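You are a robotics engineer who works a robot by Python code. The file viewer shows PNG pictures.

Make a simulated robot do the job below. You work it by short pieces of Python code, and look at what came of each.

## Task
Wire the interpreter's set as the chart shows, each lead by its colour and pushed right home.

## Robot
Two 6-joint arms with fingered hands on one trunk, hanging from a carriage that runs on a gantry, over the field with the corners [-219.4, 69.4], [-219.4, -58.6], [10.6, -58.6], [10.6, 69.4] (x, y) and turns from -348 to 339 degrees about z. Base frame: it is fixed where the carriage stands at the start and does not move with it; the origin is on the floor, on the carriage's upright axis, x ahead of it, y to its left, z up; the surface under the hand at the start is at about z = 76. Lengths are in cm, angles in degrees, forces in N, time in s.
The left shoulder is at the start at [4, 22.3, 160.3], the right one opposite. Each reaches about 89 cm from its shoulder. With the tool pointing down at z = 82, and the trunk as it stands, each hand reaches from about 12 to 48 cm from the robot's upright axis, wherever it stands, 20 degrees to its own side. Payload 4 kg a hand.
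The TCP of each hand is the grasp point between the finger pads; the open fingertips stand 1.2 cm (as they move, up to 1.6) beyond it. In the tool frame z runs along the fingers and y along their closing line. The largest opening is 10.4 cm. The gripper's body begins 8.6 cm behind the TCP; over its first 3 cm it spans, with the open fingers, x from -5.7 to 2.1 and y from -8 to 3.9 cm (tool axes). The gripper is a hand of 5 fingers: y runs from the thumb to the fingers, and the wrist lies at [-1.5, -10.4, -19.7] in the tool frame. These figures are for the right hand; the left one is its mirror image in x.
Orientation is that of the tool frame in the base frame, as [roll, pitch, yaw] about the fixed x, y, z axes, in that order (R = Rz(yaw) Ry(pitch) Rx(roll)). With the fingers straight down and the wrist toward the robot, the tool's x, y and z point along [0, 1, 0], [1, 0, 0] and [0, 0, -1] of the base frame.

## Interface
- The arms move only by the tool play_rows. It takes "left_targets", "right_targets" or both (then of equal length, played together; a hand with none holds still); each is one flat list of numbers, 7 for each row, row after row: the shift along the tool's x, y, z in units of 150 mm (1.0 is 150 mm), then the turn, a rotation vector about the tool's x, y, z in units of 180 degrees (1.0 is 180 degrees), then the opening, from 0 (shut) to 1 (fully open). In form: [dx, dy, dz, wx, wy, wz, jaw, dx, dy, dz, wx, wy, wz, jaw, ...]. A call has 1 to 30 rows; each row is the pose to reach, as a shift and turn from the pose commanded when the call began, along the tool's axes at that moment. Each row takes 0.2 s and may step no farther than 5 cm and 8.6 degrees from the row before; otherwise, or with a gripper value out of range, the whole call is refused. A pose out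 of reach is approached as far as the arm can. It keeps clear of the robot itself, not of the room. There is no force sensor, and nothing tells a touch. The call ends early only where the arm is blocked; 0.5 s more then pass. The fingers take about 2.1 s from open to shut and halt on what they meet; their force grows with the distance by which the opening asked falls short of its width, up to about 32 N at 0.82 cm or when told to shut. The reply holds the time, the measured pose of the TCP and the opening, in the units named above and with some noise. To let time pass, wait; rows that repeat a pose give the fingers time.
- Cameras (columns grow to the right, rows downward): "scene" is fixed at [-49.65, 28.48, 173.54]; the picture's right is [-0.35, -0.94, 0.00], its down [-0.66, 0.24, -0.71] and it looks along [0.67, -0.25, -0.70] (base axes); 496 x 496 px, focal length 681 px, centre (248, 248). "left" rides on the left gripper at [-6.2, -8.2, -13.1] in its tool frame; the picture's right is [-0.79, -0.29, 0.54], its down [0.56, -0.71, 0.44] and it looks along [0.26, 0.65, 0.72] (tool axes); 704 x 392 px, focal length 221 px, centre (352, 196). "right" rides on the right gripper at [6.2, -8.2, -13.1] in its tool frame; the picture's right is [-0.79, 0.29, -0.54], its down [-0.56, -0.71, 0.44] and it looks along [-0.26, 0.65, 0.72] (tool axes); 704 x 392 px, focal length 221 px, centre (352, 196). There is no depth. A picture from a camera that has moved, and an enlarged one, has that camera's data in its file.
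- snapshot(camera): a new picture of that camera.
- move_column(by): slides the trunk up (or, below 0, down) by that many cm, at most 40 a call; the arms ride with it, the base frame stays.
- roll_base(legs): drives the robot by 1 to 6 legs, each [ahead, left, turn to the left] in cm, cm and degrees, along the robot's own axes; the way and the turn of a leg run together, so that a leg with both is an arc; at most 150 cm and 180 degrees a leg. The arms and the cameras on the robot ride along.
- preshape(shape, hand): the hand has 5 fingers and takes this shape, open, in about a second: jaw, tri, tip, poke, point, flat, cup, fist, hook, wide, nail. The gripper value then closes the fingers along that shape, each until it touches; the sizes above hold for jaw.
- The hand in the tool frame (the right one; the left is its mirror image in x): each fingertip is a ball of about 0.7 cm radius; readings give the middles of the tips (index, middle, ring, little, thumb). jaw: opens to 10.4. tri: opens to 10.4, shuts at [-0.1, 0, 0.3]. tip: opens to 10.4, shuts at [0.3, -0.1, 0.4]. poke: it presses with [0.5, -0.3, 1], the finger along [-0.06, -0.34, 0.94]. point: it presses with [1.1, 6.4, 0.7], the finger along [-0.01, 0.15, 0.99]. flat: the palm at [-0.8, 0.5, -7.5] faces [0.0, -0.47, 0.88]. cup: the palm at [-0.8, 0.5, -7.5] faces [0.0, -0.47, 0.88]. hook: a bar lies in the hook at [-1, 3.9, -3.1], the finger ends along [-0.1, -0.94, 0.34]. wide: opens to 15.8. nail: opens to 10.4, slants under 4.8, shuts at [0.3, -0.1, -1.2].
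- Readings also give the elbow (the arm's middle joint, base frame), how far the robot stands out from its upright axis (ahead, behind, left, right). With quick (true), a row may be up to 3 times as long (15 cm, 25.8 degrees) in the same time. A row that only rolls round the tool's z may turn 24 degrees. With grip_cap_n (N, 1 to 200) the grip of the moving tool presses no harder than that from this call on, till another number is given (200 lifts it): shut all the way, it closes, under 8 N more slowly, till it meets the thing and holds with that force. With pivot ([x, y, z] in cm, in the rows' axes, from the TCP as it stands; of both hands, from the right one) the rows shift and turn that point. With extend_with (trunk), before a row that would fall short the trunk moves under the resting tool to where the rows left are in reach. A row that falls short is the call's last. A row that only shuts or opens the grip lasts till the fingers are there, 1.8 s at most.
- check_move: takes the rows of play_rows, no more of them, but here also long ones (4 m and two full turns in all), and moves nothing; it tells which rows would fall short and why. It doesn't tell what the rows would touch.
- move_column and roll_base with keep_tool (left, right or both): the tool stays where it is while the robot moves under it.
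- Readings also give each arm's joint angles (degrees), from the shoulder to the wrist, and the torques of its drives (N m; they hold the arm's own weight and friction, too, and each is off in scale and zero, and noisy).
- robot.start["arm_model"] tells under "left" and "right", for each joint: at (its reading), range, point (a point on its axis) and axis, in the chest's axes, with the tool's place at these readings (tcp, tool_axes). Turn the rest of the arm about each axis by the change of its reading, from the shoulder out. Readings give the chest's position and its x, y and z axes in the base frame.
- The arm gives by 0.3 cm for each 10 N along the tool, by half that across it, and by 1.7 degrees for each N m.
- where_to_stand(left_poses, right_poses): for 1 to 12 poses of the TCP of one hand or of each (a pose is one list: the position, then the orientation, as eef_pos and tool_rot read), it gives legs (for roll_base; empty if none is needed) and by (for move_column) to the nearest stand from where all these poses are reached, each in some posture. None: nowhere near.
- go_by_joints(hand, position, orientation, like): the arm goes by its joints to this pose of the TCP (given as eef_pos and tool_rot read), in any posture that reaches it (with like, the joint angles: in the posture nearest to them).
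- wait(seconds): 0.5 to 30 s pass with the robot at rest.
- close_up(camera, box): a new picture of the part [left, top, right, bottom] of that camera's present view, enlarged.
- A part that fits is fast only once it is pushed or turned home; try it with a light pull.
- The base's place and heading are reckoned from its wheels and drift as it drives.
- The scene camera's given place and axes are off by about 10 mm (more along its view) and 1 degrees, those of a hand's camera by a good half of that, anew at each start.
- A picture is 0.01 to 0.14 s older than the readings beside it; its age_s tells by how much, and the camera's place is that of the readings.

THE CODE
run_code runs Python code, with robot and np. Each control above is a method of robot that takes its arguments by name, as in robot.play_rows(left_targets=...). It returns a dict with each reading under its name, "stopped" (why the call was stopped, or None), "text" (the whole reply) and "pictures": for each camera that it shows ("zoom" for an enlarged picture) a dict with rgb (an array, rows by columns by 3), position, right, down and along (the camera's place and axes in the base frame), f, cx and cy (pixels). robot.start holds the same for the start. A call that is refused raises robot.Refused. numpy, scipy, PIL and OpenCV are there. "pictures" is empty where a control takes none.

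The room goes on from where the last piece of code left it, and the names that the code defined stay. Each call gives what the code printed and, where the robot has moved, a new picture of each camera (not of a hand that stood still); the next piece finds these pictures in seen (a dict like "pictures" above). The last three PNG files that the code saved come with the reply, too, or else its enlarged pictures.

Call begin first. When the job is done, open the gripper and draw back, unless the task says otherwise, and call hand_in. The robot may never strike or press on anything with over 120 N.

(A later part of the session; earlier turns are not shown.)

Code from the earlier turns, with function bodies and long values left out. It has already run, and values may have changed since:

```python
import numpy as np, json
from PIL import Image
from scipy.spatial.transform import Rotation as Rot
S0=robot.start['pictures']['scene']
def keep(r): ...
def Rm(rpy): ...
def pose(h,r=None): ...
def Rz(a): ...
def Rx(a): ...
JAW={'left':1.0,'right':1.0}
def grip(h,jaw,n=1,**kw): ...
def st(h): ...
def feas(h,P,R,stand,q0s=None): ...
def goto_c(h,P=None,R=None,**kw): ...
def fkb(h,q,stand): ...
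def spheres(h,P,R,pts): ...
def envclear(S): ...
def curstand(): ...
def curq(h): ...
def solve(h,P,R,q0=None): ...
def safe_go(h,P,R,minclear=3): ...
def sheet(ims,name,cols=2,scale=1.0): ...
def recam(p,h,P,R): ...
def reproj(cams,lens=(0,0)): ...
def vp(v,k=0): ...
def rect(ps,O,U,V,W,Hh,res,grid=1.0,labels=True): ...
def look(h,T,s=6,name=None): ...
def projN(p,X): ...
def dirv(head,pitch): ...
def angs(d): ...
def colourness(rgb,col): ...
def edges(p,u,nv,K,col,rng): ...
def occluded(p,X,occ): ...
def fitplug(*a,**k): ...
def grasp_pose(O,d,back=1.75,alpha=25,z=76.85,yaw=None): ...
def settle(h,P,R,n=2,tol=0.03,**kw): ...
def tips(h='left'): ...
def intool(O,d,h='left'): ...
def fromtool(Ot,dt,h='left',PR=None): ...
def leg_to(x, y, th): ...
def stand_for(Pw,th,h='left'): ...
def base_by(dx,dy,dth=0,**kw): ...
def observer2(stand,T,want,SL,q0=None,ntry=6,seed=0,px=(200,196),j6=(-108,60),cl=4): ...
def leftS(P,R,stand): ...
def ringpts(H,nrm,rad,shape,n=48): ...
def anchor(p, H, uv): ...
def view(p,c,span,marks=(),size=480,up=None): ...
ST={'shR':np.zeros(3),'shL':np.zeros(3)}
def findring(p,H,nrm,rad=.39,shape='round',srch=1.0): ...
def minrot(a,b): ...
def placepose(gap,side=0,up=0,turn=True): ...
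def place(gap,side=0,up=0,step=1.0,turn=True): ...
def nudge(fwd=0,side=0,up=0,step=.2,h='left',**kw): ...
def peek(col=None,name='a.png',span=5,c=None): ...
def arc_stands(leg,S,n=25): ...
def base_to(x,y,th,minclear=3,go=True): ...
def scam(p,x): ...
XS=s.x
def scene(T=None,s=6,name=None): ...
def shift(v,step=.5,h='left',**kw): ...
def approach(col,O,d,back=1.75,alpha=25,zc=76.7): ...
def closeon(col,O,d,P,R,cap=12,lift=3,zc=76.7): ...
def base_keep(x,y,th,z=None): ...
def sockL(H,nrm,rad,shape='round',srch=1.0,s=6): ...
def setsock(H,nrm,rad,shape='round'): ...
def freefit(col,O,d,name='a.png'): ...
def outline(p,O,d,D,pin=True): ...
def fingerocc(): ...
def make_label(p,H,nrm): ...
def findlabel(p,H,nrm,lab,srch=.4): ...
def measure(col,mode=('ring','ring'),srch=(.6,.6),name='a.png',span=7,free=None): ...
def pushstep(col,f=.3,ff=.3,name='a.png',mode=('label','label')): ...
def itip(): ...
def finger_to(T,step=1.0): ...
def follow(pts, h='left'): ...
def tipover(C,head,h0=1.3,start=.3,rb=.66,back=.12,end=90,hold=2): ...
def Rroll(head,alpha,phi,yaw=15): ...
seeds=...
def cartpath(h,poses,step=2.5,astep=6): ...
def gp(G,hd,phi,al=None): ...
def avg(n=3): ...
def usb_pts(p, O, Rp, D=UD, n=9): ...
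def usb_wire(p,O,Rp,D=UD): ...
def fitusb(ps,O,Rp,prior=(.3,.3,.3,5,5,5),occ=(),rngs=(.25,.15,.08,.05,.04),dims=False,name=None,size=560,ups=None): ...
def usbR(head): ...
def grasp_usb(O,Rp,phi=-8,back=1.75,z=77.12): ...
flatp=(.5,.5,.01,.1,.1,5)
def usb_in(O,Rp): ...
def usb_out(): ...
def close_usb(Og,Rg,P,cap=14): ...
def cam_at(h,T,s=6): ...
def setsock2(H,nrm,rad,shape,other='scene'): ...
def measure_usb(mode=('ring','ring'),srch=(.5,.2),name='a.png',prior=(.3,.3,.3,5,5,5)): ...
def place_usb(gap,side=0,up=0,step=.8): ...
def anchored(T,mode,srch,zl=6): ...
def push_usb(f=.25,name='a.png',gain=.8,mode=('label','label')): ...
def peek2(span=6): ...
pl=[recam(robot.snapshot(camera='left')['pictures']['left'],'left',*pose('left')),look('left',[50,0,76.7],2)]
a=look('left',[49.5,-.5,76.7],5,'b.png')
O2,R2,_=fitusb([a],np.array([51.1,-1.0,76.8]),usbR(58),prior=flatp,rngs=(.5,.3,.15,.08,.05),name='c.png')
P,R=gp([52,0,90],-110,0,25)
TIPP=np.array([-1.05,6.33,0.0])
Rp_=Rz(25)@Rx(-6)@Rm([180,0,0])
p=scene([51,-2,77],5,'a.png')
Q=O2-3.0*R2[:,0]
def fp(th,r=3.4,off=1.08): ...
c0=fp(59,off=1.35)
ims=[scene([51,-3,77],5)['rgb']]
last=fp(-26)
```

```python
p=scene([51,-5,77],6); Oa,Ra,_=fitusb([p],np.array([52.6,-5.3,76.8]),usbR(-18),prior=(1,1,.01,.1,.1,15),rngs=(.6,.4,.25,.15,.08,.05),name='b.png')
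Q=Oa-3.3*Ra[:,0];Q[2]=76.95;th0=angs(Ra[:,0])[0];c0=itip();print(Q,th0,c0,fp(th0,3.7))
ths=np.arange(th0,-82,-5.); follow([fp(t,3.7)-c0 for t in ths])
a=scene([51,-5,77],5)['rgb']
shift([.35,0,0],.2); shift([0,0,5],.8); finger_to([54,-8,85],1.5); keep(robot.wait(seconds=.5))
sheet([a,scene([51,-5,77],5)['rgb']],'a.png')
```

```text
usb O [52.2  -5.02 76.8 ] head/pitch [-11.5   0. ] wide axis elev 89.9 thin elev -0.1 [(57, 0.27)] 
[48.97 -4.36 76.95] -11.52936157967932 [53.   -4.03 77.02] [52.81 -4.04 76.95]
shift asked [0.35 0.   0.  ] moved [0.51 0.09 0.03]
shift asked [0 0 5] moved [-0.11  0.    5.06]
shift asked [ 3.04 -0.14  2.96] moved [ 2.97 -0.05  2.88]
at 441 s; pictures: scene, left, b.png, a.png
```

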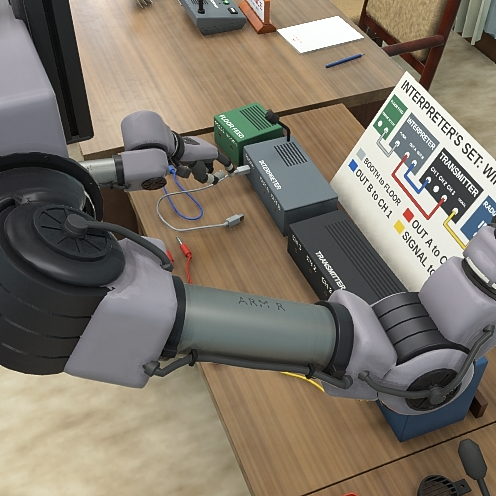

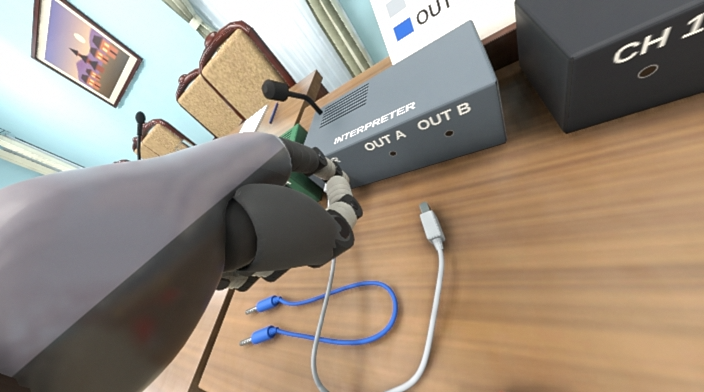

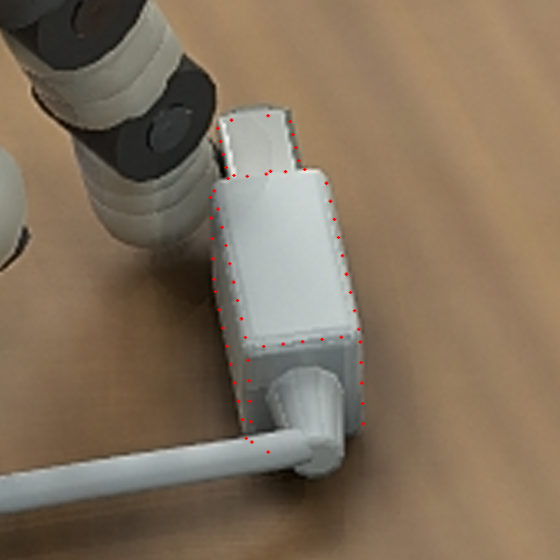

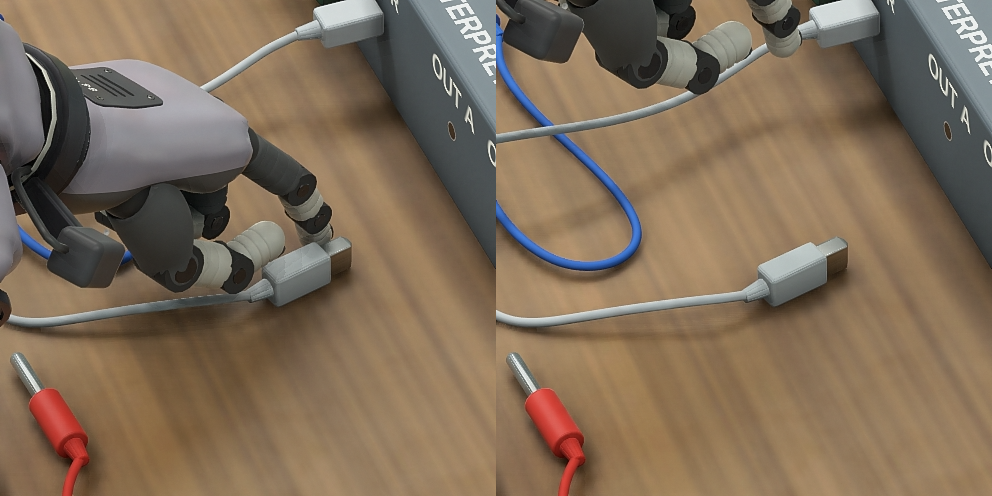

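```python
p=look('left',[49,-6.5,77],5); Og,Rg,_=fitusb([p],np.array([49.3,-7.6,76.8]),usbR(-78),prior=(1,1,.01,.1,.1,15),rngs=(.7,.4,.25,.15,.08,.05),name='c.png')
shift([0,3,5],1.5); keep(robot.preshape(shape='tip',hand='left')); JAW['left']=1.0; grip('left',.23,2)
P,R=grasp_usb(Og,Rg,z=76.98,phi=-7); print(solve('left',P,R),solve('left',P+[0,0,3.5],R))
```

```text
usb O [49.09 -7.59 76.8 ] head/pitch [-77.   -0.1] wide axis elev 89.6 thin elev 0.3 [(57, 0.19)] 
shift asked [0 3 5] moved [-0.16  2.87  5.07]
(array([ -1.94,  -2.61,   0.  ,  73.27, -52.26, -69.57, 143.13]), np.float64(4.4412288365259564e-14), np.float64(9.389531336402715)) (array([ -3.16,  -3.08,   0.  ,  81.37, -50.95, -73.89, 137.47]), np.float64(4.511255565002499e-11), np.float64(8.922650543970686))
at 445 s; pictures: scene, left, c.png
```

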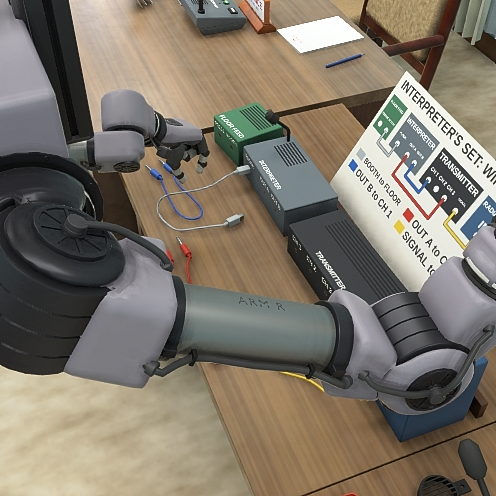

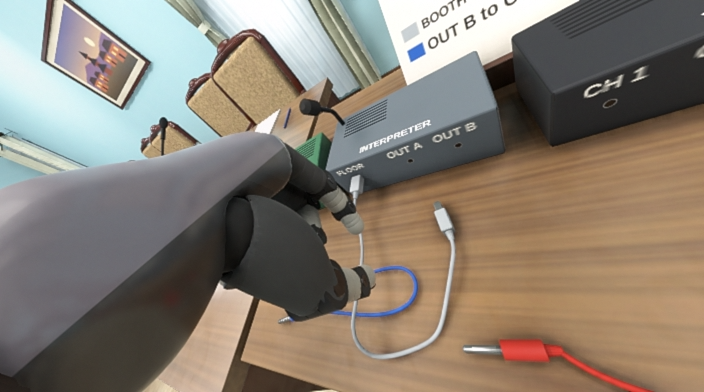

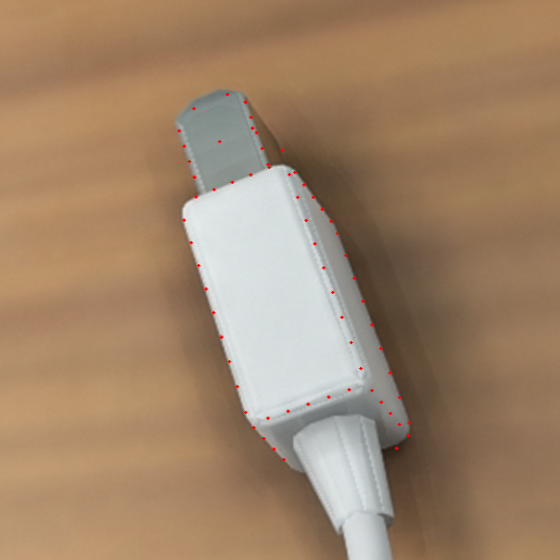

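```python
r=safe_go('left',P+[0,0,9],R,minclear=0); r=goto_c('left',P+[0,0,3.5],R,step=1.2); keep(robot.wait(seconds=.5)); st('left')
Og,Rg,_=fitusb([look('left',Og-Rg[:,0],4)],Og,Rg,prior=flatp,occ=fingerocc(),rngs=(.5,.3,.15,.08,.05))
P,R=grasp_usb(Og,Rg,z=76.98,phi=-7); goto_c('left',P+[0,0,1.0],R,step=.7); keep(robot.wait(seconds=.5))
Og,Rg,_=fitusb([look('left',Og-Rg[:,0],4,'b.png')],Og,Rg,prior=flatp,occ=fingerocc(),name='a.png')
P,R=grasp_usb(Og,Rg,z=76.98,phi=-7); print('to go',(P-pose('left')[0]).round(2),np.degrees(Rot.from_matrix(R@pose('left')[1].T).as_rotvec()).round(1)); st('left')
```

```text
left [48.45, -5.29, 80.43] [-178.7, 31.6, 116.5] gap 2.34 q [-3.1, -3.1, 0.0, 81.3, -50.7, -73.9, 137.6] tips [-0.68, 1.92, 0.36] [-0.02, -2.04, 0.28]
usb O [49.08 -7.81 76.8 ] head/pitch [-77.2  -0.1] wide axis elev 89.7 thin elev 0.3 [(36, 0.05)] 
usb O [49.08 -7.78 76.8 ] head/pitch [-76.9  -0.1] wide axis elev 89.7 thin elev 0.3 [(49, 0.26)] 
to go [ 0.01  0.01 -1.07] [-0.4 -0.1  0.5]
left [48.54, -5.62, 78.18] [-179.1, 31.3, 115.9] gap 2.34 q [-1.8, -2.6, 0.0, 75.5, -51.4, -71.0, 140.6] tips [-0.68, 1.92, 0.36] [-0.02, -2.04, 0.28]
at 453 s; pictures: scene, left, b.png, a.png
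```

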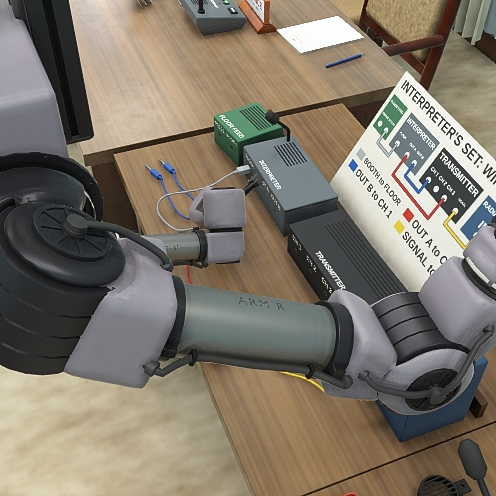

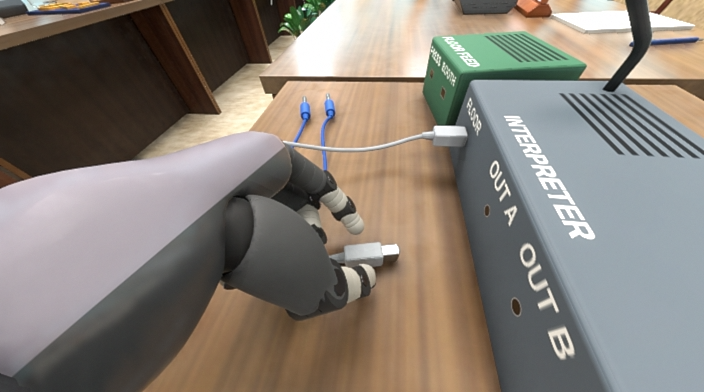

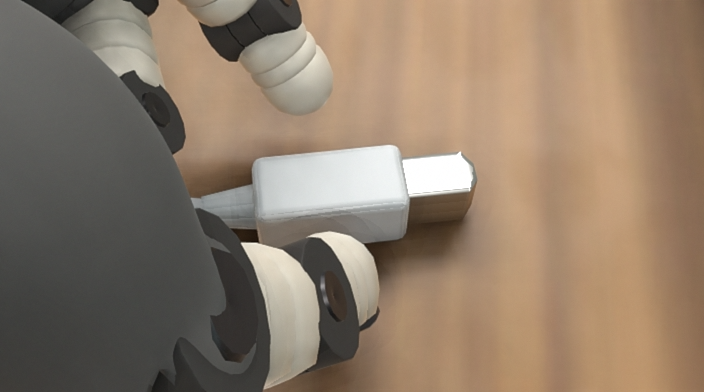

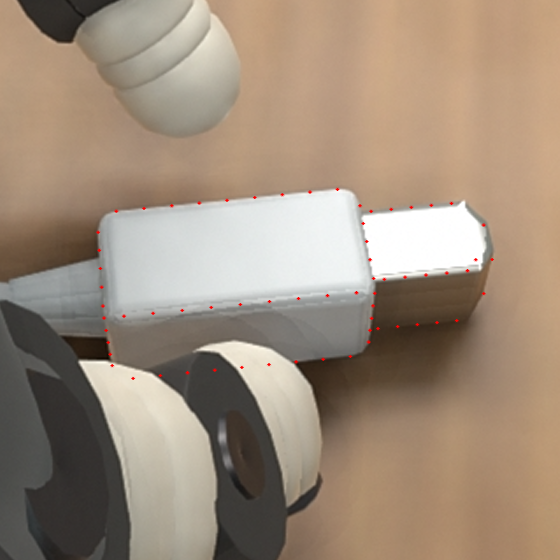

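```python
import inspect
close_usb(Og,Rg,P)
```

```text
shift asked [-0.    0.01 -1.08] moved [ 0.11 -0.03 -0.93]
tips (array([50.53, -5.67, 77.18]), array([47.18, -6.57, 77.02])) dtorque [-0.7  0.4 -0.1 -1.5  0.4  0.1  0. ]
usb O [49.21 -7.78 76.8 ] head/pitch [-77.   -0.1] wide axis elev 89.8 thin elev 0.2 [(52, 0.16)] 
[-1.6  -0.41  1.51] [[-0.83 -0.21  0.51]
 [-0.52 -0.01 -0.85]
 [ 0.19 -0.98 -0.1 ]]
left [48.55, -5.87, 77.18] [-178.9, 31.6, 115.8] gap 1.0 q [-1.4, -2.5, 0.0, 73.1, -51.8, -69.7, 142.3] tips [-0.6, 0.78, 0.4] [0.12, -1.23, 0.22]
shift asked [0 0 3] moved [-0.02  0.22  2.69]
left [48.53, -5.65, 79.87] [-179.2, 31.2, 115.9] gap 0.93 q [-2.5, -2.9, 0.0, 79.8, -50.8, -73.4, 137.6] tips [-0.58, 0.93, 0.41] [0.02, -1.34, 0.29]
usb O [48.89 -7.75 79.39] head/pitch [-78.9  -1.3] wide axis elev 87.5 thin elev -2.1 [(44, 0.33)] 
[-1.5  -0.57  1.48] [[-0.81 -0.25  0.52]
 [-0.53 -0.05 -0.85]
 [ 0.24 -0.97 -0.09]]
at 458 s; pictures: scene, left, a.png
```

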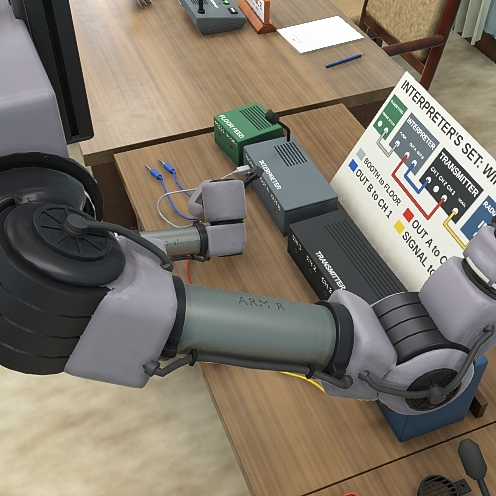

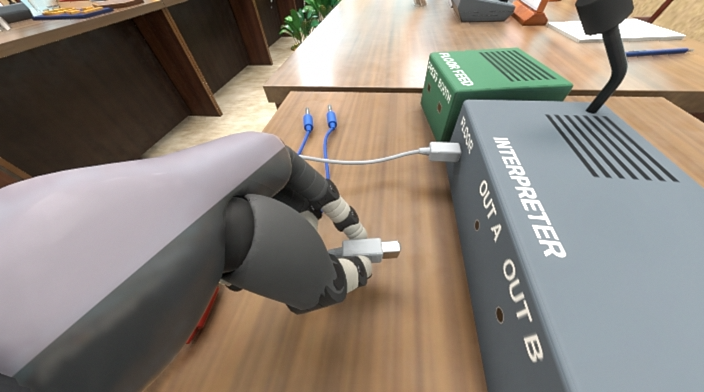

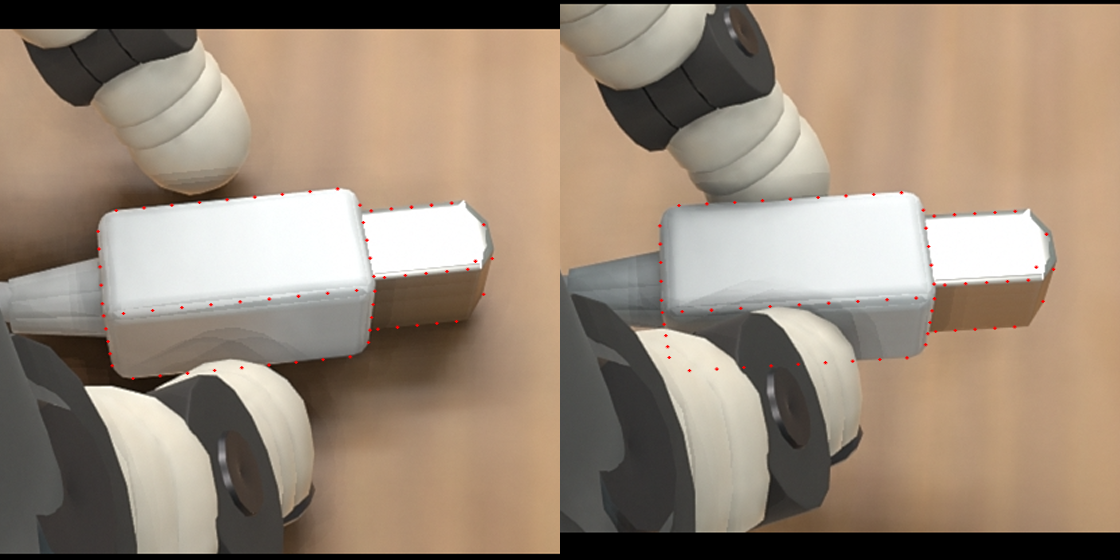

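```python
shift([0,1.5,5],1.0); st('left')
nB=dirv(-81,0); HB=np.array([69,-13.5,80.])
def usb_pose(H,nrm,gap,side=0,up=0,sgn=1):
    U=np.array([-nrm[1],nrm[0],0]);w=U*sgn;Rt=np.c_[nrm,w,np.cross(nrm,w)];Rn=Rt@ST['Rt'].T
    return H-gap*nrm+side*U+[0,0,up]-Rn@ST['Ot'],Rn
print(usb_out())
Pb,Rb=usb_pose(HB,nB,0); print(Pb,Rb, gp(HB-1.75*nB,-81,82))
Pb4,_=usb_pose(HB,nB,5)
cs=np.array(scam(S0,XS)['position'])
for x in (8,10):
  for y in (16,20,24,28):
    for th in (-80,-85,-90,-95):
      for z in (123,127,131):
        S=(x,y,th,z)
        q,e,mg=feas('left',Pb,Rb,S,q0s=seeds[1:2]); q2,e2,mg2=feas('left',Pb4,Rb,S,q0s=[q])
        if e<.05 and e2<.05 and min(mg,mg2)>3 and q[3]>20:
            print(S,q.round(0),round(mg),q2.round(0),round(mg2),'envR',round(envclear(spheres('right',*fkb('right',curq('right'),S))),1),'envL',round(envclear(spheres('left',*fkb('left',q,S))),1))
```

```text
shift asked [0.  1.5 5. ] moved [0.02 1.53 5.05]
left [48.55, -4.12, 84.92] [-179.1, 31.1, 115.8] gap 0.93 q [-5.6, -3.5, 0.0, 92.6, -49.6, -79.4, 129.9] tips [-0.58, 0.93, 0.41] [0.02, -1.34, 0.29]
(array([48.9 , -6.22, 84.44]), array([[ 0.19, -0.03, -0.98],
       [-0.98, -0.03, -0.19],
       [-0.02,  1.  , -0.03]]))
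[ 69.09 -11.32  79.93] [[-0.65 -0.09 -0.75]
 [ 0.72  0.24 -0.65]
 [ 0.24 -0.97 -0.09]] (array([ 68.77, -11.27,  80.03]), array([[-0.65, -0.03, -0.76],
       [ 0.74,  0.22, -0.64],
       [ 0.19, -0.98, -0.12]]))
(8, 16, -80, 123) [  2.  60.   0.  56. 111. -88.  91.] 27 [-14.  67.   0.  63. 126. -80.  86.] 35 envR -6.5 envL -1.2
(8, 16, -80, 127) [ 12.  53.   0.  43. 101. -92.  84.] 23 [ -5.  59.   0.  54. 115. -85.  83.] 30 envR -2.8 envL -1.2
(8, 16, -85, 123) [-12.  67.   0.  56. 126. -82.  86.] 33 [-29.  74.   0.  61. 142. -75.  77.] 22 envR -5.1 envL -1.2
(8, 16, -85, 127) [ -0.  58.   0.  45. 114. -87.  81.] 28 [-17.  64.   0.  53. 128. -81.  78.] 34 envR -2.6 envL -1.2
(8, 16, -90, 123) [-26.  72.   0.  54. 141. -77.  78.] 23 [-43.  78.   0.  58. 158. -73.  67.] 6 envR -2.6 envL -1.2
(8, 16, -90, 127) [-12.  63.   0.  44. 126. -84.  77.] 31 [-28.  67.   0.  51. 140. -78.  71.] 24 envR -1.2 envL -1.2
(8, 16, -95, 127) [-22.  65.   0.  41. 138. -82.  72.] 26 [-37.  68.   0.  47. 151. -78.  65.] 13 envR 1.0 envL -1.2
(8, 20, -80, 123) [ 13.  54.   0.  50. 101. -92.  92.] 23 [ -4.  62.   0.  60. 116. -85.  91.] 30 envR -3.2 envL -1.2
(8, 20, -80, 127) [ 28.  48.   0.  27.  87. -95.  79.] 20 [  5.  55.   0.  49. 106. -89.  86.] 26 envR -1.6 envL -1.2
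(8, 20, -85, 123) [  1.  61.   0.  52. 115. -86.  90.] 29 [-17.  69.   0.  60. 131. -78.  85.] 33 envR -1.1 envL -1.2
(8, 20, -85, 127) [ 13.  54.   0.  36. 102. -91.  82.] 24 [ -7.  60.   0.  50. 119. -84.  82.] 31 envR 0.1 envL -1.2
(8, 20, -90, 123) [-13.  67.   0.  52. 130. -81.  84.] 34 [-32.  74.   0.  57. 147. -74.  76.] 17 envR 1.3 envL -1.2
(8, 20, -90, 127) [  1.  59.   0.  38. 115. -87.  80.] 28 [-18.  65.   0.  49. 132. -80.  77.] 32 envR 2.2 envL -1.2
(8, 20, -95, 127) [-10.  63.   0.  36. 127. -85.  75.] 30 [-28.  67.   0.  46. 144. -79.  71.] 20 envR 4.7 envL -1.2
(8, 24, -80, 123) [ 27.  49.   0.  39.  90. -96.  90.] 19 [  8.  56.   0.  56. 106. -89.  94.] 26 envR 0.8 envL -1.2
(8, 24, -85, 123) [ 14.  56.   0.  44. 103. -91.  91.] 24 [ -5.  64.   0.  57. 120. -83.  90.] 32 envR 2.2 envL -1.2
(8, 24, -90, 123) [  1.  62.   0.  46. 117. -86.  88.] 29 [-19.  70.   0.  56. 135. -77.  83.] 29 envR 2.2 envL -1.2
(8, 24, -95, 123) [-12.  68.   0.  45. 131. -82.  83.] 33 [-33.  74.   0.  53. 151. -75.  75.] 13 envR 2.2 envL -1.2
(8, 28, -90, 123) [ 18.  57.   0.  34. 102. -92.  87.] 23 [ -6.  65.   0.  52. 123. -82.  88.] 33 envR 2.4 envL -1.2
(8, 28, -95, 123) [  5.  62.   0.  36. 116. -88.  85.] 27 [-20.  70.   0.  50. 138. -78.  82.] 26 envR 3.3 envL -1.2
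(10, 16, -80, 123) [ -5.  62.   0.  64. 116. -82.  93.] 33 [-21.  70.   0.  70. 131. -74.  87.] 33 envR -6.5 envL -1.2
(10, 16, -80, 127) [  3.  55.   0.  54. 107. -86.  88.] 29 [-12.  61.   0.  62. 119. -80.  85.] 35 envR -2.8 envL -1.2
(10, 16, -80, 131) [ 15.  48.   0.  36.  96. -90.  78.] 25 [ -2.  53.   0.  50. 109. -85.  80.] 30 envR 1.2 envL -1.2
(10, 16, -85, 123) [-19.  69.   0.  64. 132. -75.  86.] 32 [-37.  77.   0.  67. 149. -69.  75.] 15 envR -5.1 envL -1.2
(10, 16, -85, 127) [ -9.  61.   0.  55. 120. -81.  85.] 34 [-24.  66.   0.  61. 133. -74.  79.] 31 envR -2.6 envL -1.2
(10, 16, -85, 131) [  4.  53.   0.  39. 108. -87.  78.] 28 [-12.  58.   0.  50. 120. -81.  77.] 34 envR 1.3 envL -1.2
(10, 16, -90, 127) [-21.  65.   0.  54. 133. -77.  79.] 31 [-35.  70.   0.  58. 147. -72.  71.] 17 envR -1.2 envL -1.2
(10, 16, -90, 131) [ -6.  57.   0.  39. 119. -83.  75.] 32 [-22.  60.   0.  48. 132. -78.  71.] 32 envR 2.1 envL -1.2
(10, 16, -95, 127) [-32.  68.   0.  51. 146. -75.  72.] 18 [-45.  71.   0.  55. 158. -72.  63.] 6 envR 1.0 envL -1.2
(10, 16, -95, 131) [-15.  59.   0.  37. 130. -82.  70.] 33 [-30.  62.   0.  44. 142. -77.  66.] 22 envR 3.6 envL -1.2
(10, 20, -80, 123) [  6.  56.   0.  60. 106. -87.  96.] 28 [-10.  64.   0.  68. 120. -79.  93.] 36 envR -3.2 envL -1.2
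(10, 20, -80, 127) [ 14.  50.   0.  47.  98. -90.  89.] 25 [ -2.  56.   0.  59. 111. -83.  89.] 32 envR -1.6 envL -1.2
(10, 20, -85, 123) [ -7.  64.   0.  61. 120. -80.  92.] 35 [-24.  72.   0.  67. 136. -72.  85.] 28 envR -1.1 envL -1.2
(10, 20, -85, 127) [  2.  56.   0.  50. 110. -85.  87.] 30 [-14.  62.   0.  59. 124. -77.  84.] 38 envR 0.1 envL -1.2
(10, 20, -90, 123) [-21.  70.   0.  60. 136. -74.  85.] 28 [-40.  78.   0.  63. 155. -68.  73.] 9 envR 1.3 envL -1.2
(10, 20, -90, 127) [-10.  62.   0.  50. 123. -80.  83.] 35 [-26.  67.   0.  57. 138. -73.  78.] 26 envR 2.2 envL -1.2
(10, 20, -90, 131) [  8.  53.   0.  29. 107. -88.  75.] 27 [-13.  58.   0.  45. 124. -80.  76.] 35 envR 4.5 envL -1.2
(10, 20, -95, 127) [-21.  65.   0.  48. 136. -77.  77.] 28 [-37.  69.   0.  54. 151. -72.  70.] 13 envR 4.7 envL -1.2
(10, 20, -95, 131) [ -1.  57.   0.  29. 118. -86.  72.] 27 [-22.  60.   0.  43. 135. -78.  70.] 29 envR 6.6 envL -1.2
(10, 24, -80, 123) [ 17.  51.   0.  52.  97. -91.  97.] 24 [  1.  58.   0.  64. 110. -84.  97.] 31 envR 0.8 envL -1.2
(10, 24, -80, 127) [ 28.  45.   0.  33.  87. -93.  85.] 22 [  8.  52.   0.  53. 102. -87.  91.] 28 envR 1.7 envL -1.2
(10, 24, -85, 123) [  5.  58.   0.  55. 109. -85.  95.] 30 [-12.  66.   0.  64. 125. -77.  92.] 38 envR 2.2 envL -1.2
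(10, 24, -85, 127) [ 15.  52.   0.  41. 100. -89.  87.] 26 [ -3.  58.   0.  55. 114. -81.  88.] 34 envR 3.6 envL -1.2
(10, 24, -90, 123) [ -8.  65.   0.  56. 124. -79.  91.] 36 [-27.  73.   0.  63. 142. -71.  83.] 22 envR 2.2 envL -1.2
(10, 24, -90, 127) [  3.  57.   0.  43. 112. -85.  86.] 30 [-15.  63.   0.  55. 128. -77.  83.] 36 envR 5.9 envL -1.2
(10, 24, -95, 123) [-22.  71.   0.  54. 140. -75.  83.] 24 [-41.  78.   0.  59. 159. -69.  72.] 5 envR 2.2 envL -1.2
(10, 24, -95, 127) [ -8.  62.   0.  43. 125. -81.  82.] 34 [-27.  67.   0.  52. 141. -74.  76.] 23 envR 6.2 envL -1.2
(10, 28, -80, 123) [ 31.  45.   0.  39.  85. -95.  93.] 20 [ 12.  52.   0.  58. 101. -89.  98.] 26 envR 3.0 envL -1.2
(10, 28, -85, 123) [ 19.  52.   0.  46.  98. -90.  95.] 25 [ -0.  60.   0.  60. 114. -82.  96.] 33 envR 2.2 envL -1.2
(10, 28, -90, 123) [  6.  59.   0.  49. 111. -85.  93.] 30 [-14.  67.   0.  60. 129. -75.  90.] 35 envR 2.4 envL -1.2
(10, 28, -90, 127) [ 23.  52.   0.  26.  96. -91.  81.] 24 [ -3.  59.   0.  50. 117. -81.  87.] 34 envR 6.3 envL -1.2
(10, 28, -95, 123) [ -7.  66.   0.  49. 126. -80.  89.] 35 [-28.  73.   0.  58. 146. -71.  81.] 18 envR 3.3 envL -1.2
(10, 28, -95, 127) [  9.  57.   0.  32. 111. -87.  82.] 28 [-15.  64.   0.  49. 131. -77.  82.] 33 envR 7.0 envL -1.2
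at 460 s; pictures: scene, left
```

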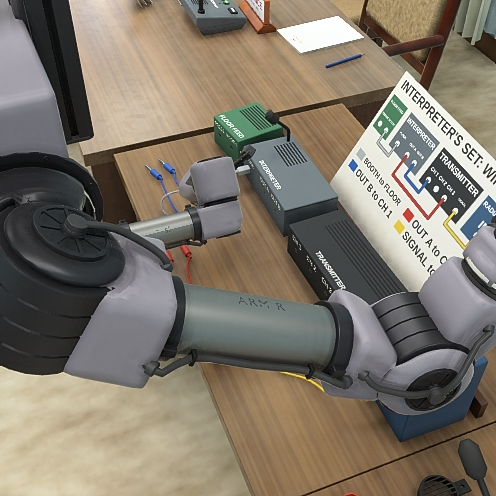

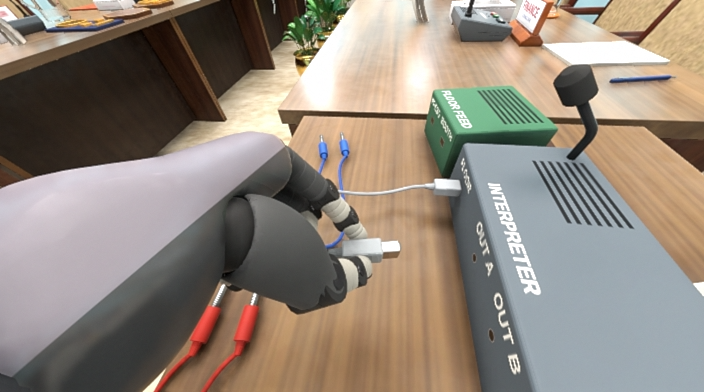

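```python
print(curstand(),curq('left'))
WP=[((55,-3,87),-79,5),((61,-3,87),-80,25),((65,-4,87),-81,50),((67,-5,86),-81,70),((67.5,-5.5,84),-81,82)]
for S in [curstand(),(10,31,-88,136),(10,28,-88,134),(10,28,-88,131),(10,25,-88,131),(10,25,-88,126.5)]:
    q=curq('left');print(np.round(S,1),'envR',round(envclear(spheres('right',*fkb('right',curq('right'),S))),1))
    for G_,hd,ph in WP:
        P_,R_=gp(G_,hd,ph);q,e,mg=feas('left',P_,R_,S,q0s=[q]);print('   ',G_,ph,q.round(0),round(e,2),round(mg))
    q,e,mg=feas('left',Pb,Rb,S,q0s=[q]);print('    final',q.round(0),round(e,2),round(mg))
```

```text
(np.float64(8.81), np.float64(35.47), np.float64(-87.954182531606), np.float64(135.95)) [ -5.6  -3.5   0.   92.6 -49.6 -79.4 129.9]
[  8.8  35.5 -88.  136. ] envR 16.7
    (55, -3, 87) 5 [-10.  14.   0. 105. -21. -84. 129.] 0.0 31
    (61, -3, 87) 25 [-17.  42.   0. 106.  23. -74. 140.] 0.0 32
    (65, -4, 87) 50 [-15.  58.   0.  89.  70. -58. 124.] 0.0 48
    (67, -5, 86) 70 [  6.  52.   0.  57.  91. -73.  96.] 0.0 42
    (67.5, -5.5, 84) 82 [ 28.  46.   0.  22.  87. -83.  77.] 1.46 20
    final [ 31.  42.   0.  22.  82. -73.  84.] 6.02 20
[ 10  31 -88 136] envR 15.4
    (55, -3, 87) 5 [-18.  14.   0. 112. -22. -84. 131.] 0.0 31
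    (61, -3, 87) 25 [-29.  48.   0. 113.  23. -69. 150.] 0.0 22
    (65, -4, 87) 50 [-32.  68.   0.  98.  75. -42. 130.] 0.0 34
    (67, -5, 86) 70 [-10.  58.   0.  69. 103. -64.  97.] 0.0 51
    (67.5, -5.5, 84) 82 [ 16.  48.   0.  31.  97. -84.  78.] 0.0 29
    final [ 27.  43.   0.  22.  87. -77.  80.] 4.24 20
[ 10  28 -88 134] envR 11.8
    (55, -3, 87) 5 [-24.  16.   0. 119. -20. -87. 133.] 0.0 25
    (61, -3, 87) 25 [-45.  66.   0. 119.  24. -58. 169.] 0.0 3
    (65, -4, 87) 50 [-55.  92.   0. 101.  97. -17. 128.] 1.21 11
    (67, -5, 86) 70 [-23.  68.   0.  76. 116. -56.  96.] 0.0 43
    (67.5, -5.5, 84) 82 [ -2.  55.   0.  51. 111. -78.  85.] 0.0 37
    final [ 25.  46.   0.  22.  90. -82.  78.] 2.7 20
[ 10  28 -88 131] envR 10.2
    (55, -3, 87) 5 [-24.  19.   0. 125. -18. -92. 132.] 0.0 19
    (61, -3, 87) 25 [-45.  69.   0. 123.  25. -64. 172.] 1.61 0
    (65, -4, 87) 50 [-61. 106.   0.  91. 160. -18.  78.] 2.98 4
    (67, -5, 86) 70 [-32.  77.   0.  81. 128. -50.  94.] 0.0 34
    (67.5, -5.5, 84) 82 [ -9.  61.   0.  60. 119. -74.  88.] 0.0 41
    final [ 27.  47.   0.  22.  90. -86.  78.] 1.54 20
[ 10  25 -88 131] envR 7.6
    (55, -3, 87) 5 [-31.  21.   0. 128. -17. -91. 136.] 0.0 16
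    (61, -3, 87) 25 [-47.  65.   0. 125.  19. -67. 172.] 3.04 0
    (65, -4, 87) 50 [-62. 103.   0.  88. 164. -21.  70.] 4.23 0
    (67, -5, 86) 70 [-44.  85.   0.  80. 147. -44.  81.] 0.0 17
    (67.5, -5.5, 84) 82 [-18.  65.   0.  62. 126. -71.  85.] 0.0 38
    final [ 24.  49.   0.  22.  93. -88.  76.] 0.87 20
[ 10.   25.  -88.  126.5] envR 5.7
    (55, -3, 87) 5 [-30.  26.   0. 136. -13. -99. 137.] 0.0 8
    (61, -3, 87) 25 [-42.  64.   0. 132.  19. -82. 172.] 5.23 0
    (65, -4, 87) 50 [-55. 101.   0.  84. 155. -36.  77.] 7.15 9
    (67, -5, 86) 70 [-51.  94.   0.  75. 164. -50.  71.] 1.83 0
    (67.5, -5.5, 84) 82 [-30.  76.   0.  70. 142. -64.  83.] 0.0 22
    final [ 10.  55.   0.  42. 106. -87.  88.] 0.0 28
at 460 s; pictures: none, as the robot has not moved
```

```python
r=cartpath('left',[gp(*w) for w in WP[:4]],step=1.5,astep=5); st('left'); print(usb_out())
```

```text
left [67.09, -4.59, 86.09] [-107.1, -4.1, 133.1] gap 0.75 q [6.2, 51.6, 0.0, 56.7, 91.1, -73.1, 95.5] tips [-0.53, 0.82, 0.41] [-0.12, -1.39, 0.29]
(array([66.96, -6.77, 86.1 ]), array([[ 0.14,  0.95, -0.26],
       [-0.99,  0.14, -0.01],
       [ 0.02,  0.26,  0.96]]))
at 466 s; pictures: scene, left
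```

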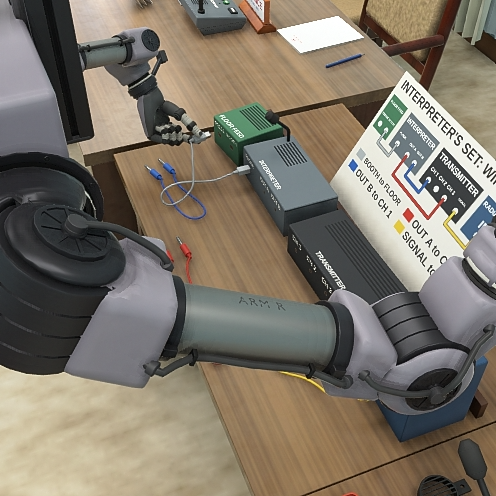

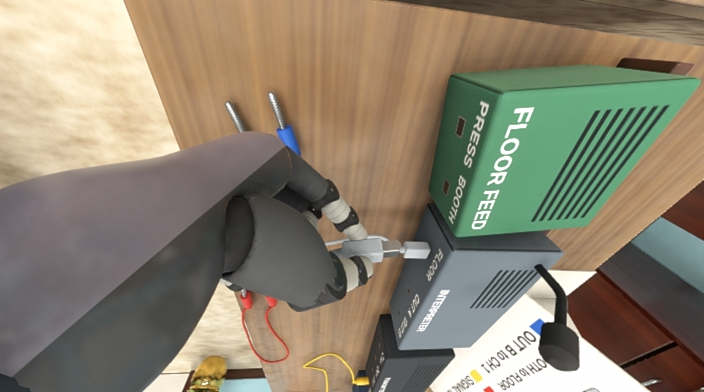

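```python
base_keep(10,28,-88,134)
r=cartpath('left',[gp((67.8,-5.5,85),-81,82)],step=1.5,astep=5); st('left')
base_keep(10,24.5,-89,126.5)
a=sockL(HB,nB,0,'rect',1.2); b=sockL(np.array([74.3,-12.7,80]),nB,0,'rect',1.2); print(a[:2],b[:2], angs(b[0]-a[0]))
sheet([a[2],b[2]],'a.png')
```

```text
stand [  9.8  28.2 -88.  134.1]
left [67.13, -4.51, 86.15] [-107.1, -4.4, 132.8] gap 0.75 q [-22.2, 67.0, 0.0, 75.7, 114.7, -56.9, 95.8] tips [-0.53, 0.82, 0.41] [-0.12, -1.39, 0.29]
left [67.81, -4.94, 84.96] [-96.9, -10.8, 131.4] gap 0.82 q [-2.3, 56.3, 0.0, 51.4, 112.0, -78.6, 85.1] tips [-0.53, 0.82, 0.41] [0.0, -1.28, 0.29]
stand [ 10.   24.5 -89.  126.4]
left [67.85, -4.94, 84.87] [-96.9, -10.7, 131.5] gap 0.87 q [-38.3, 81.6, 0.0, 69.2, 153.6, -62.7, 76.5] tips [-0.53, 0.82, 0.41] [0.0, -1.28, 0.29]
(array([ 68.8 , -13.57,  80.  ]), np.float32(13.331109)) (array([ 74.34, -12.72,  80.  ]), np.float32(13.05047)) (np.float64(8.706469089268818), np.float64(0.0))
at 473 s; pictures: scene, right, left, a.png
```

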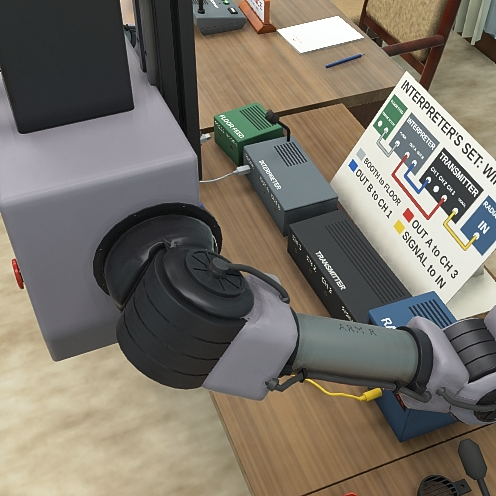

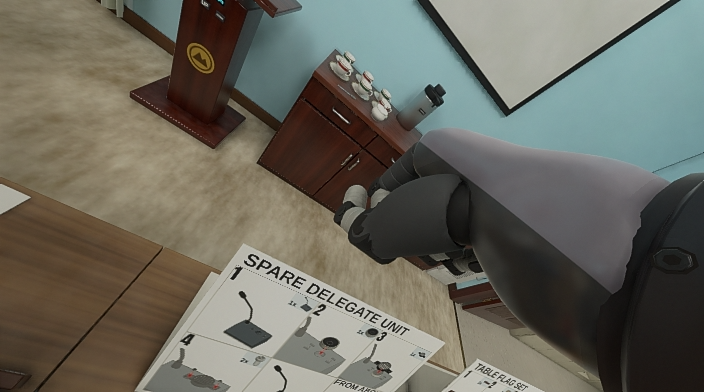

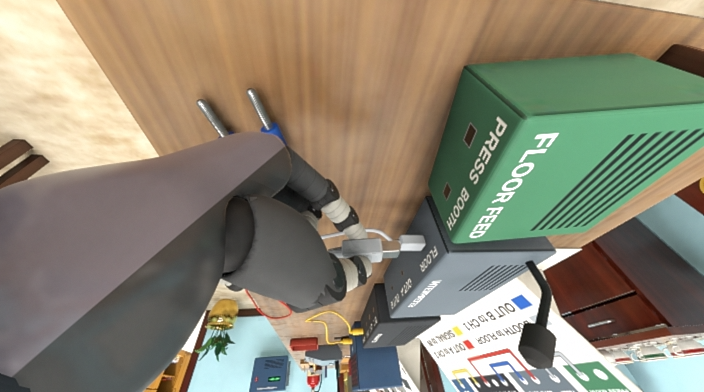

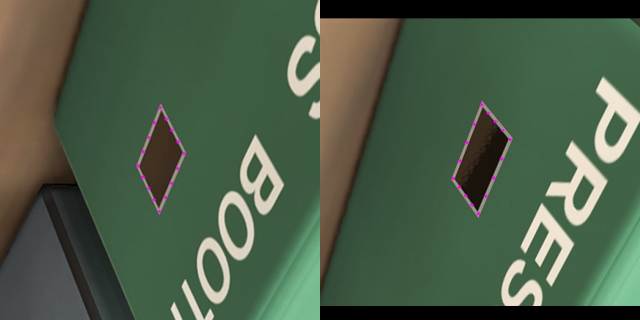

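```python
HB=a[0]; nB=dirv(-81.3,0)
setsock2(HB,nB,0,'rect')
measure_usb(mode=(0,0)); print(ST['Ot'],ST['Rt'].T)
```

```text
scene ring 7.7 [-0.01 -0.07  0.02]
usb O [67.85 -7.11 85.  ] head/pitch [-80.6   2. ] wide axis elev 4.6 thin elev 85.0 [(43, 0.31), (36, 0.27)] 
anchor [] shL [0. 0. 0.] shS [-0.01 -0.07  0.02] index/thumb in plug [-1.7   0.22 -1.02] [-1.66  0.22  1.15]
TIP side 0.05 up 5.05 depth -5.23 | body gap 6.53 | yaw err 0.7 pitch 2.0 roll(+side up) 4.6
[-1.56 -0.59  1.39] [[-0.83 -0.26  0.5 ]
 [-0.5  -0.07 -0.86]
 [ 0.26 -0.96 -0.07]]
at 474 s; pictures: scene, c.png, a.png
```

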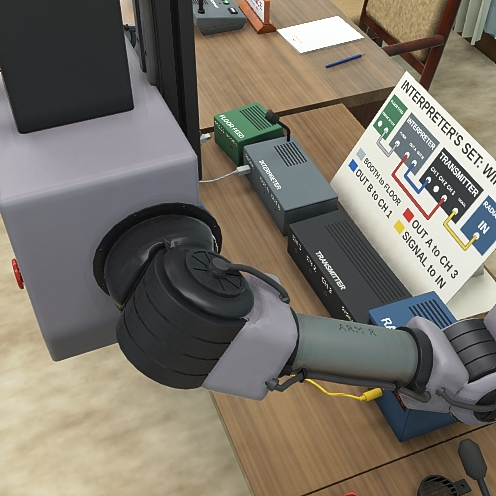

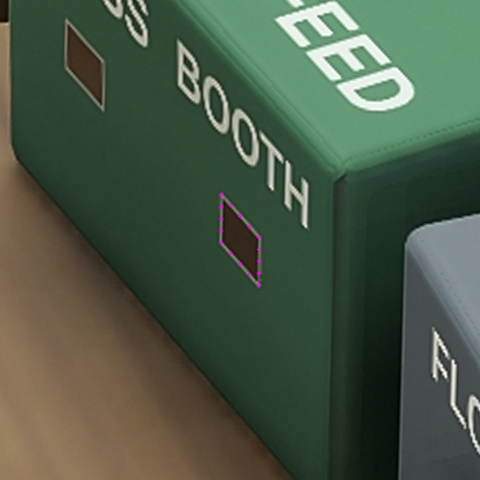

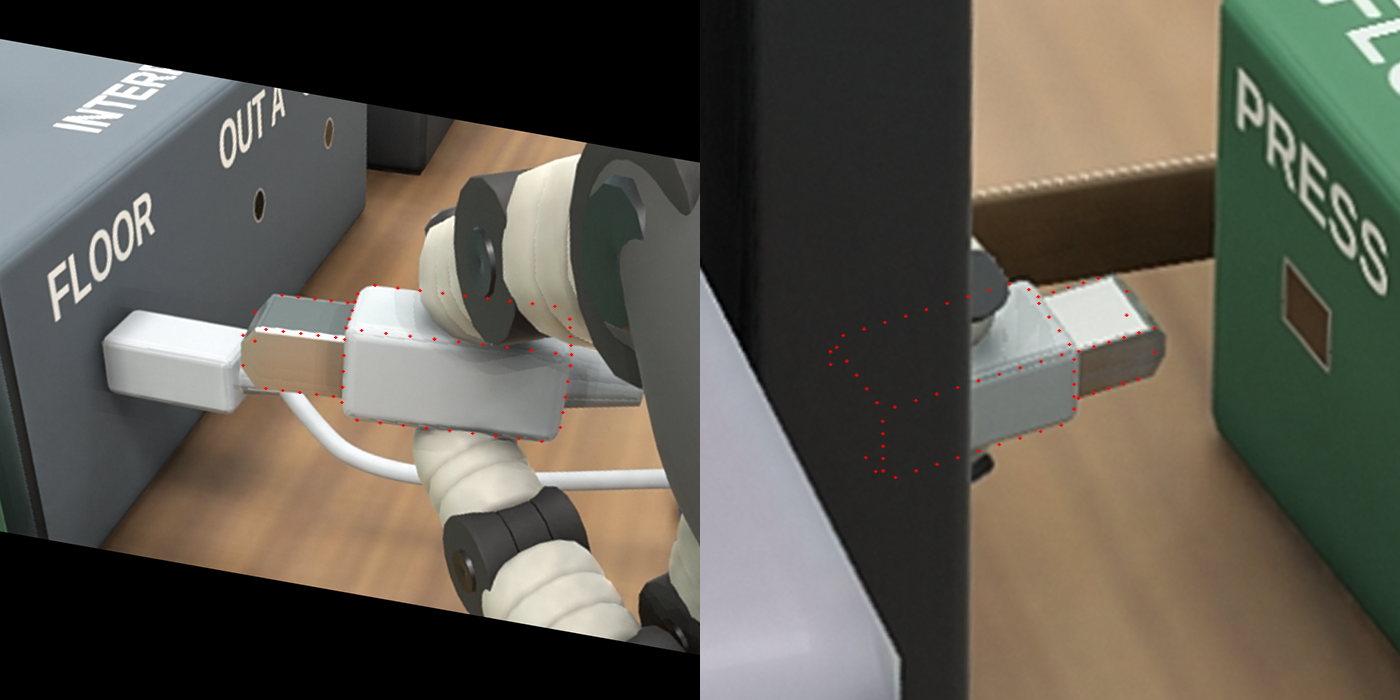

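```python
place_usb(4,0,1.5); place_usb(2.5,0,.1); measure_usb()
```

```text
pose err [-0.09  0.03  0.03] [-0.1 -0.1  0.4]
left [68.15, -7.42, 81.46] [-94.1, -14.9, 130.4] gap 0.87 q [-10.3, 63.5, 0.0, 55.6, 124.5, -80.4, 87.3] tips [-0.53, 0.82, 0.41] [0.0, -1.28, 0.29]
pose err [ 0.   -0.1   0.03] [-0.1  0.  -0.2]
left [68.47, -9.04, 80.06] [-94.0, -15.0, 129.8] gap 0.87 q [0.8, 58.2, 0.0, 46.7, 114.4, -86.2, 85.9] tips [-0.53, 0.82, 0.41] [0.0, -1.28, 0.29]
usb O [ 68.5  -11.13  80.07] head/pitch [-82.6  -1. ] wide axis elev -1.6 thin elev 88.1 [(43, 0.38), (57, 0.27)] 
anchor [9.9, 5.3] shL [ 0.01  0.01 -0.05] shS [-0.01 -0.07  0.02] index/thumb in plug [-1.67  0.19 -1.05] [-1.66  0.12  1.12]
TIP side 0.05 up 0.05 depth -1.16 | body gap 2.46 | yaw err -1.3 pitch -1.0 roll(+side up) -1.6
at 477 s; pictures: scene, left, a.png
```

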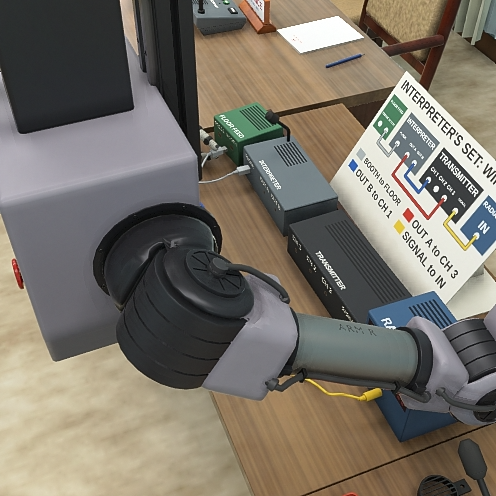

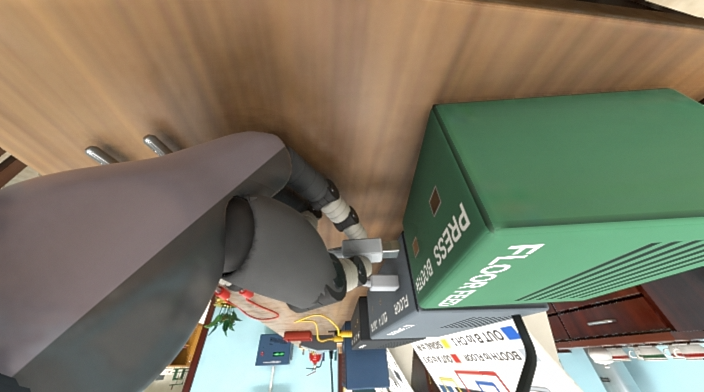

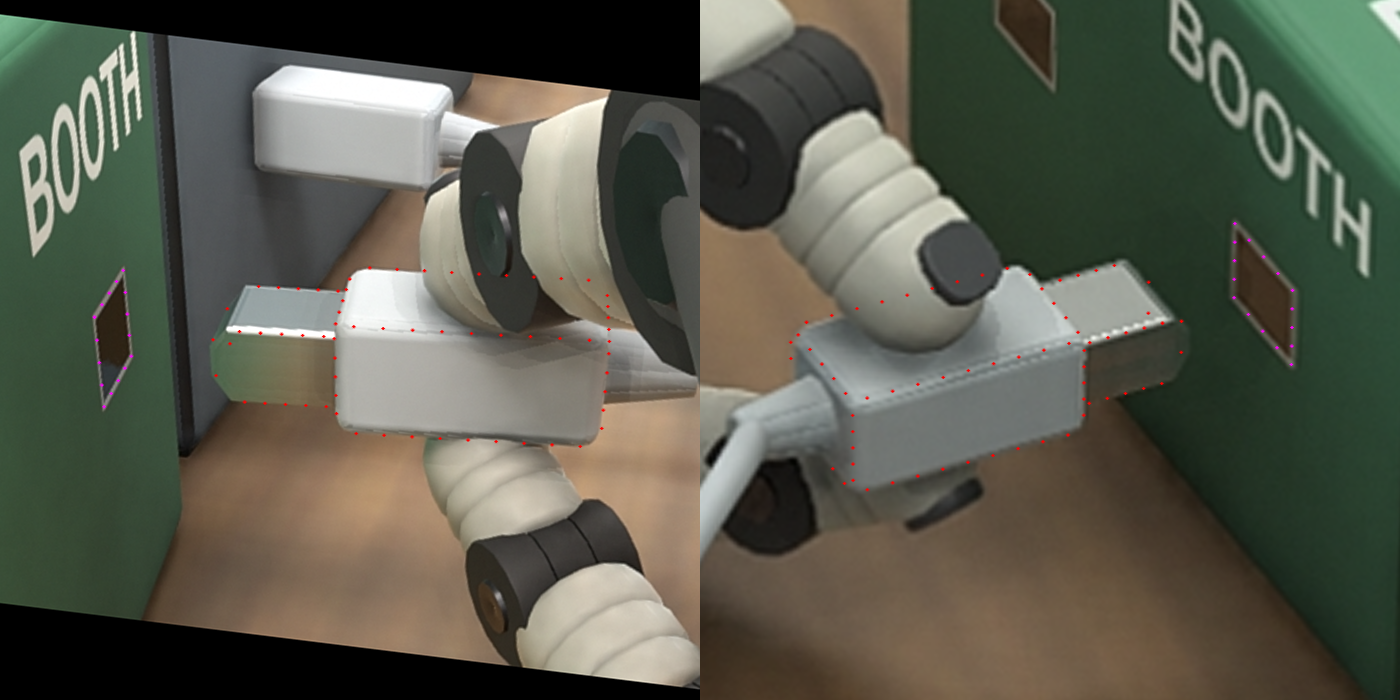

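```python
place_usb(1.75,0,.03,step=.4); measure_usb(('label','label'),(.3,.15))
```

```text
pose err [-0.13  0.07  0.01] [-0.3  0.2 -0.1]
left [68.37, -9.65, 79.99] [-94.6, -13.3, 131.2] gap 0.87 q [-2.1, 59.0, 0.0, 50.4, 116.4, -81.9, 87.0] tips [-0.53, 0.82, 0.41] [0.0, -1.28, 0.29]
usb O [ 68.43 -11.82  80.09] head/pitch [-81.4   0.2] wide axis elev -0.1 thin elev 89.8 [(43, 0.29), (57, 0.26)] 
anchor [97.3, 78.1] shL [ 0.01 -0.03 -0.  ] shS [-0.01 -0.07  0.02] index/thumb in plug [-1.67  0.19 -1.05] [-1.66  0.13  1.12]
TIP side -0.11 up 0.10 depth -0.49 | body gap 1.79 | yaw err -0.1 pitch 0.2 roll(+side up) -0.1
at 478 s; pictures: scene, left, a.png
```

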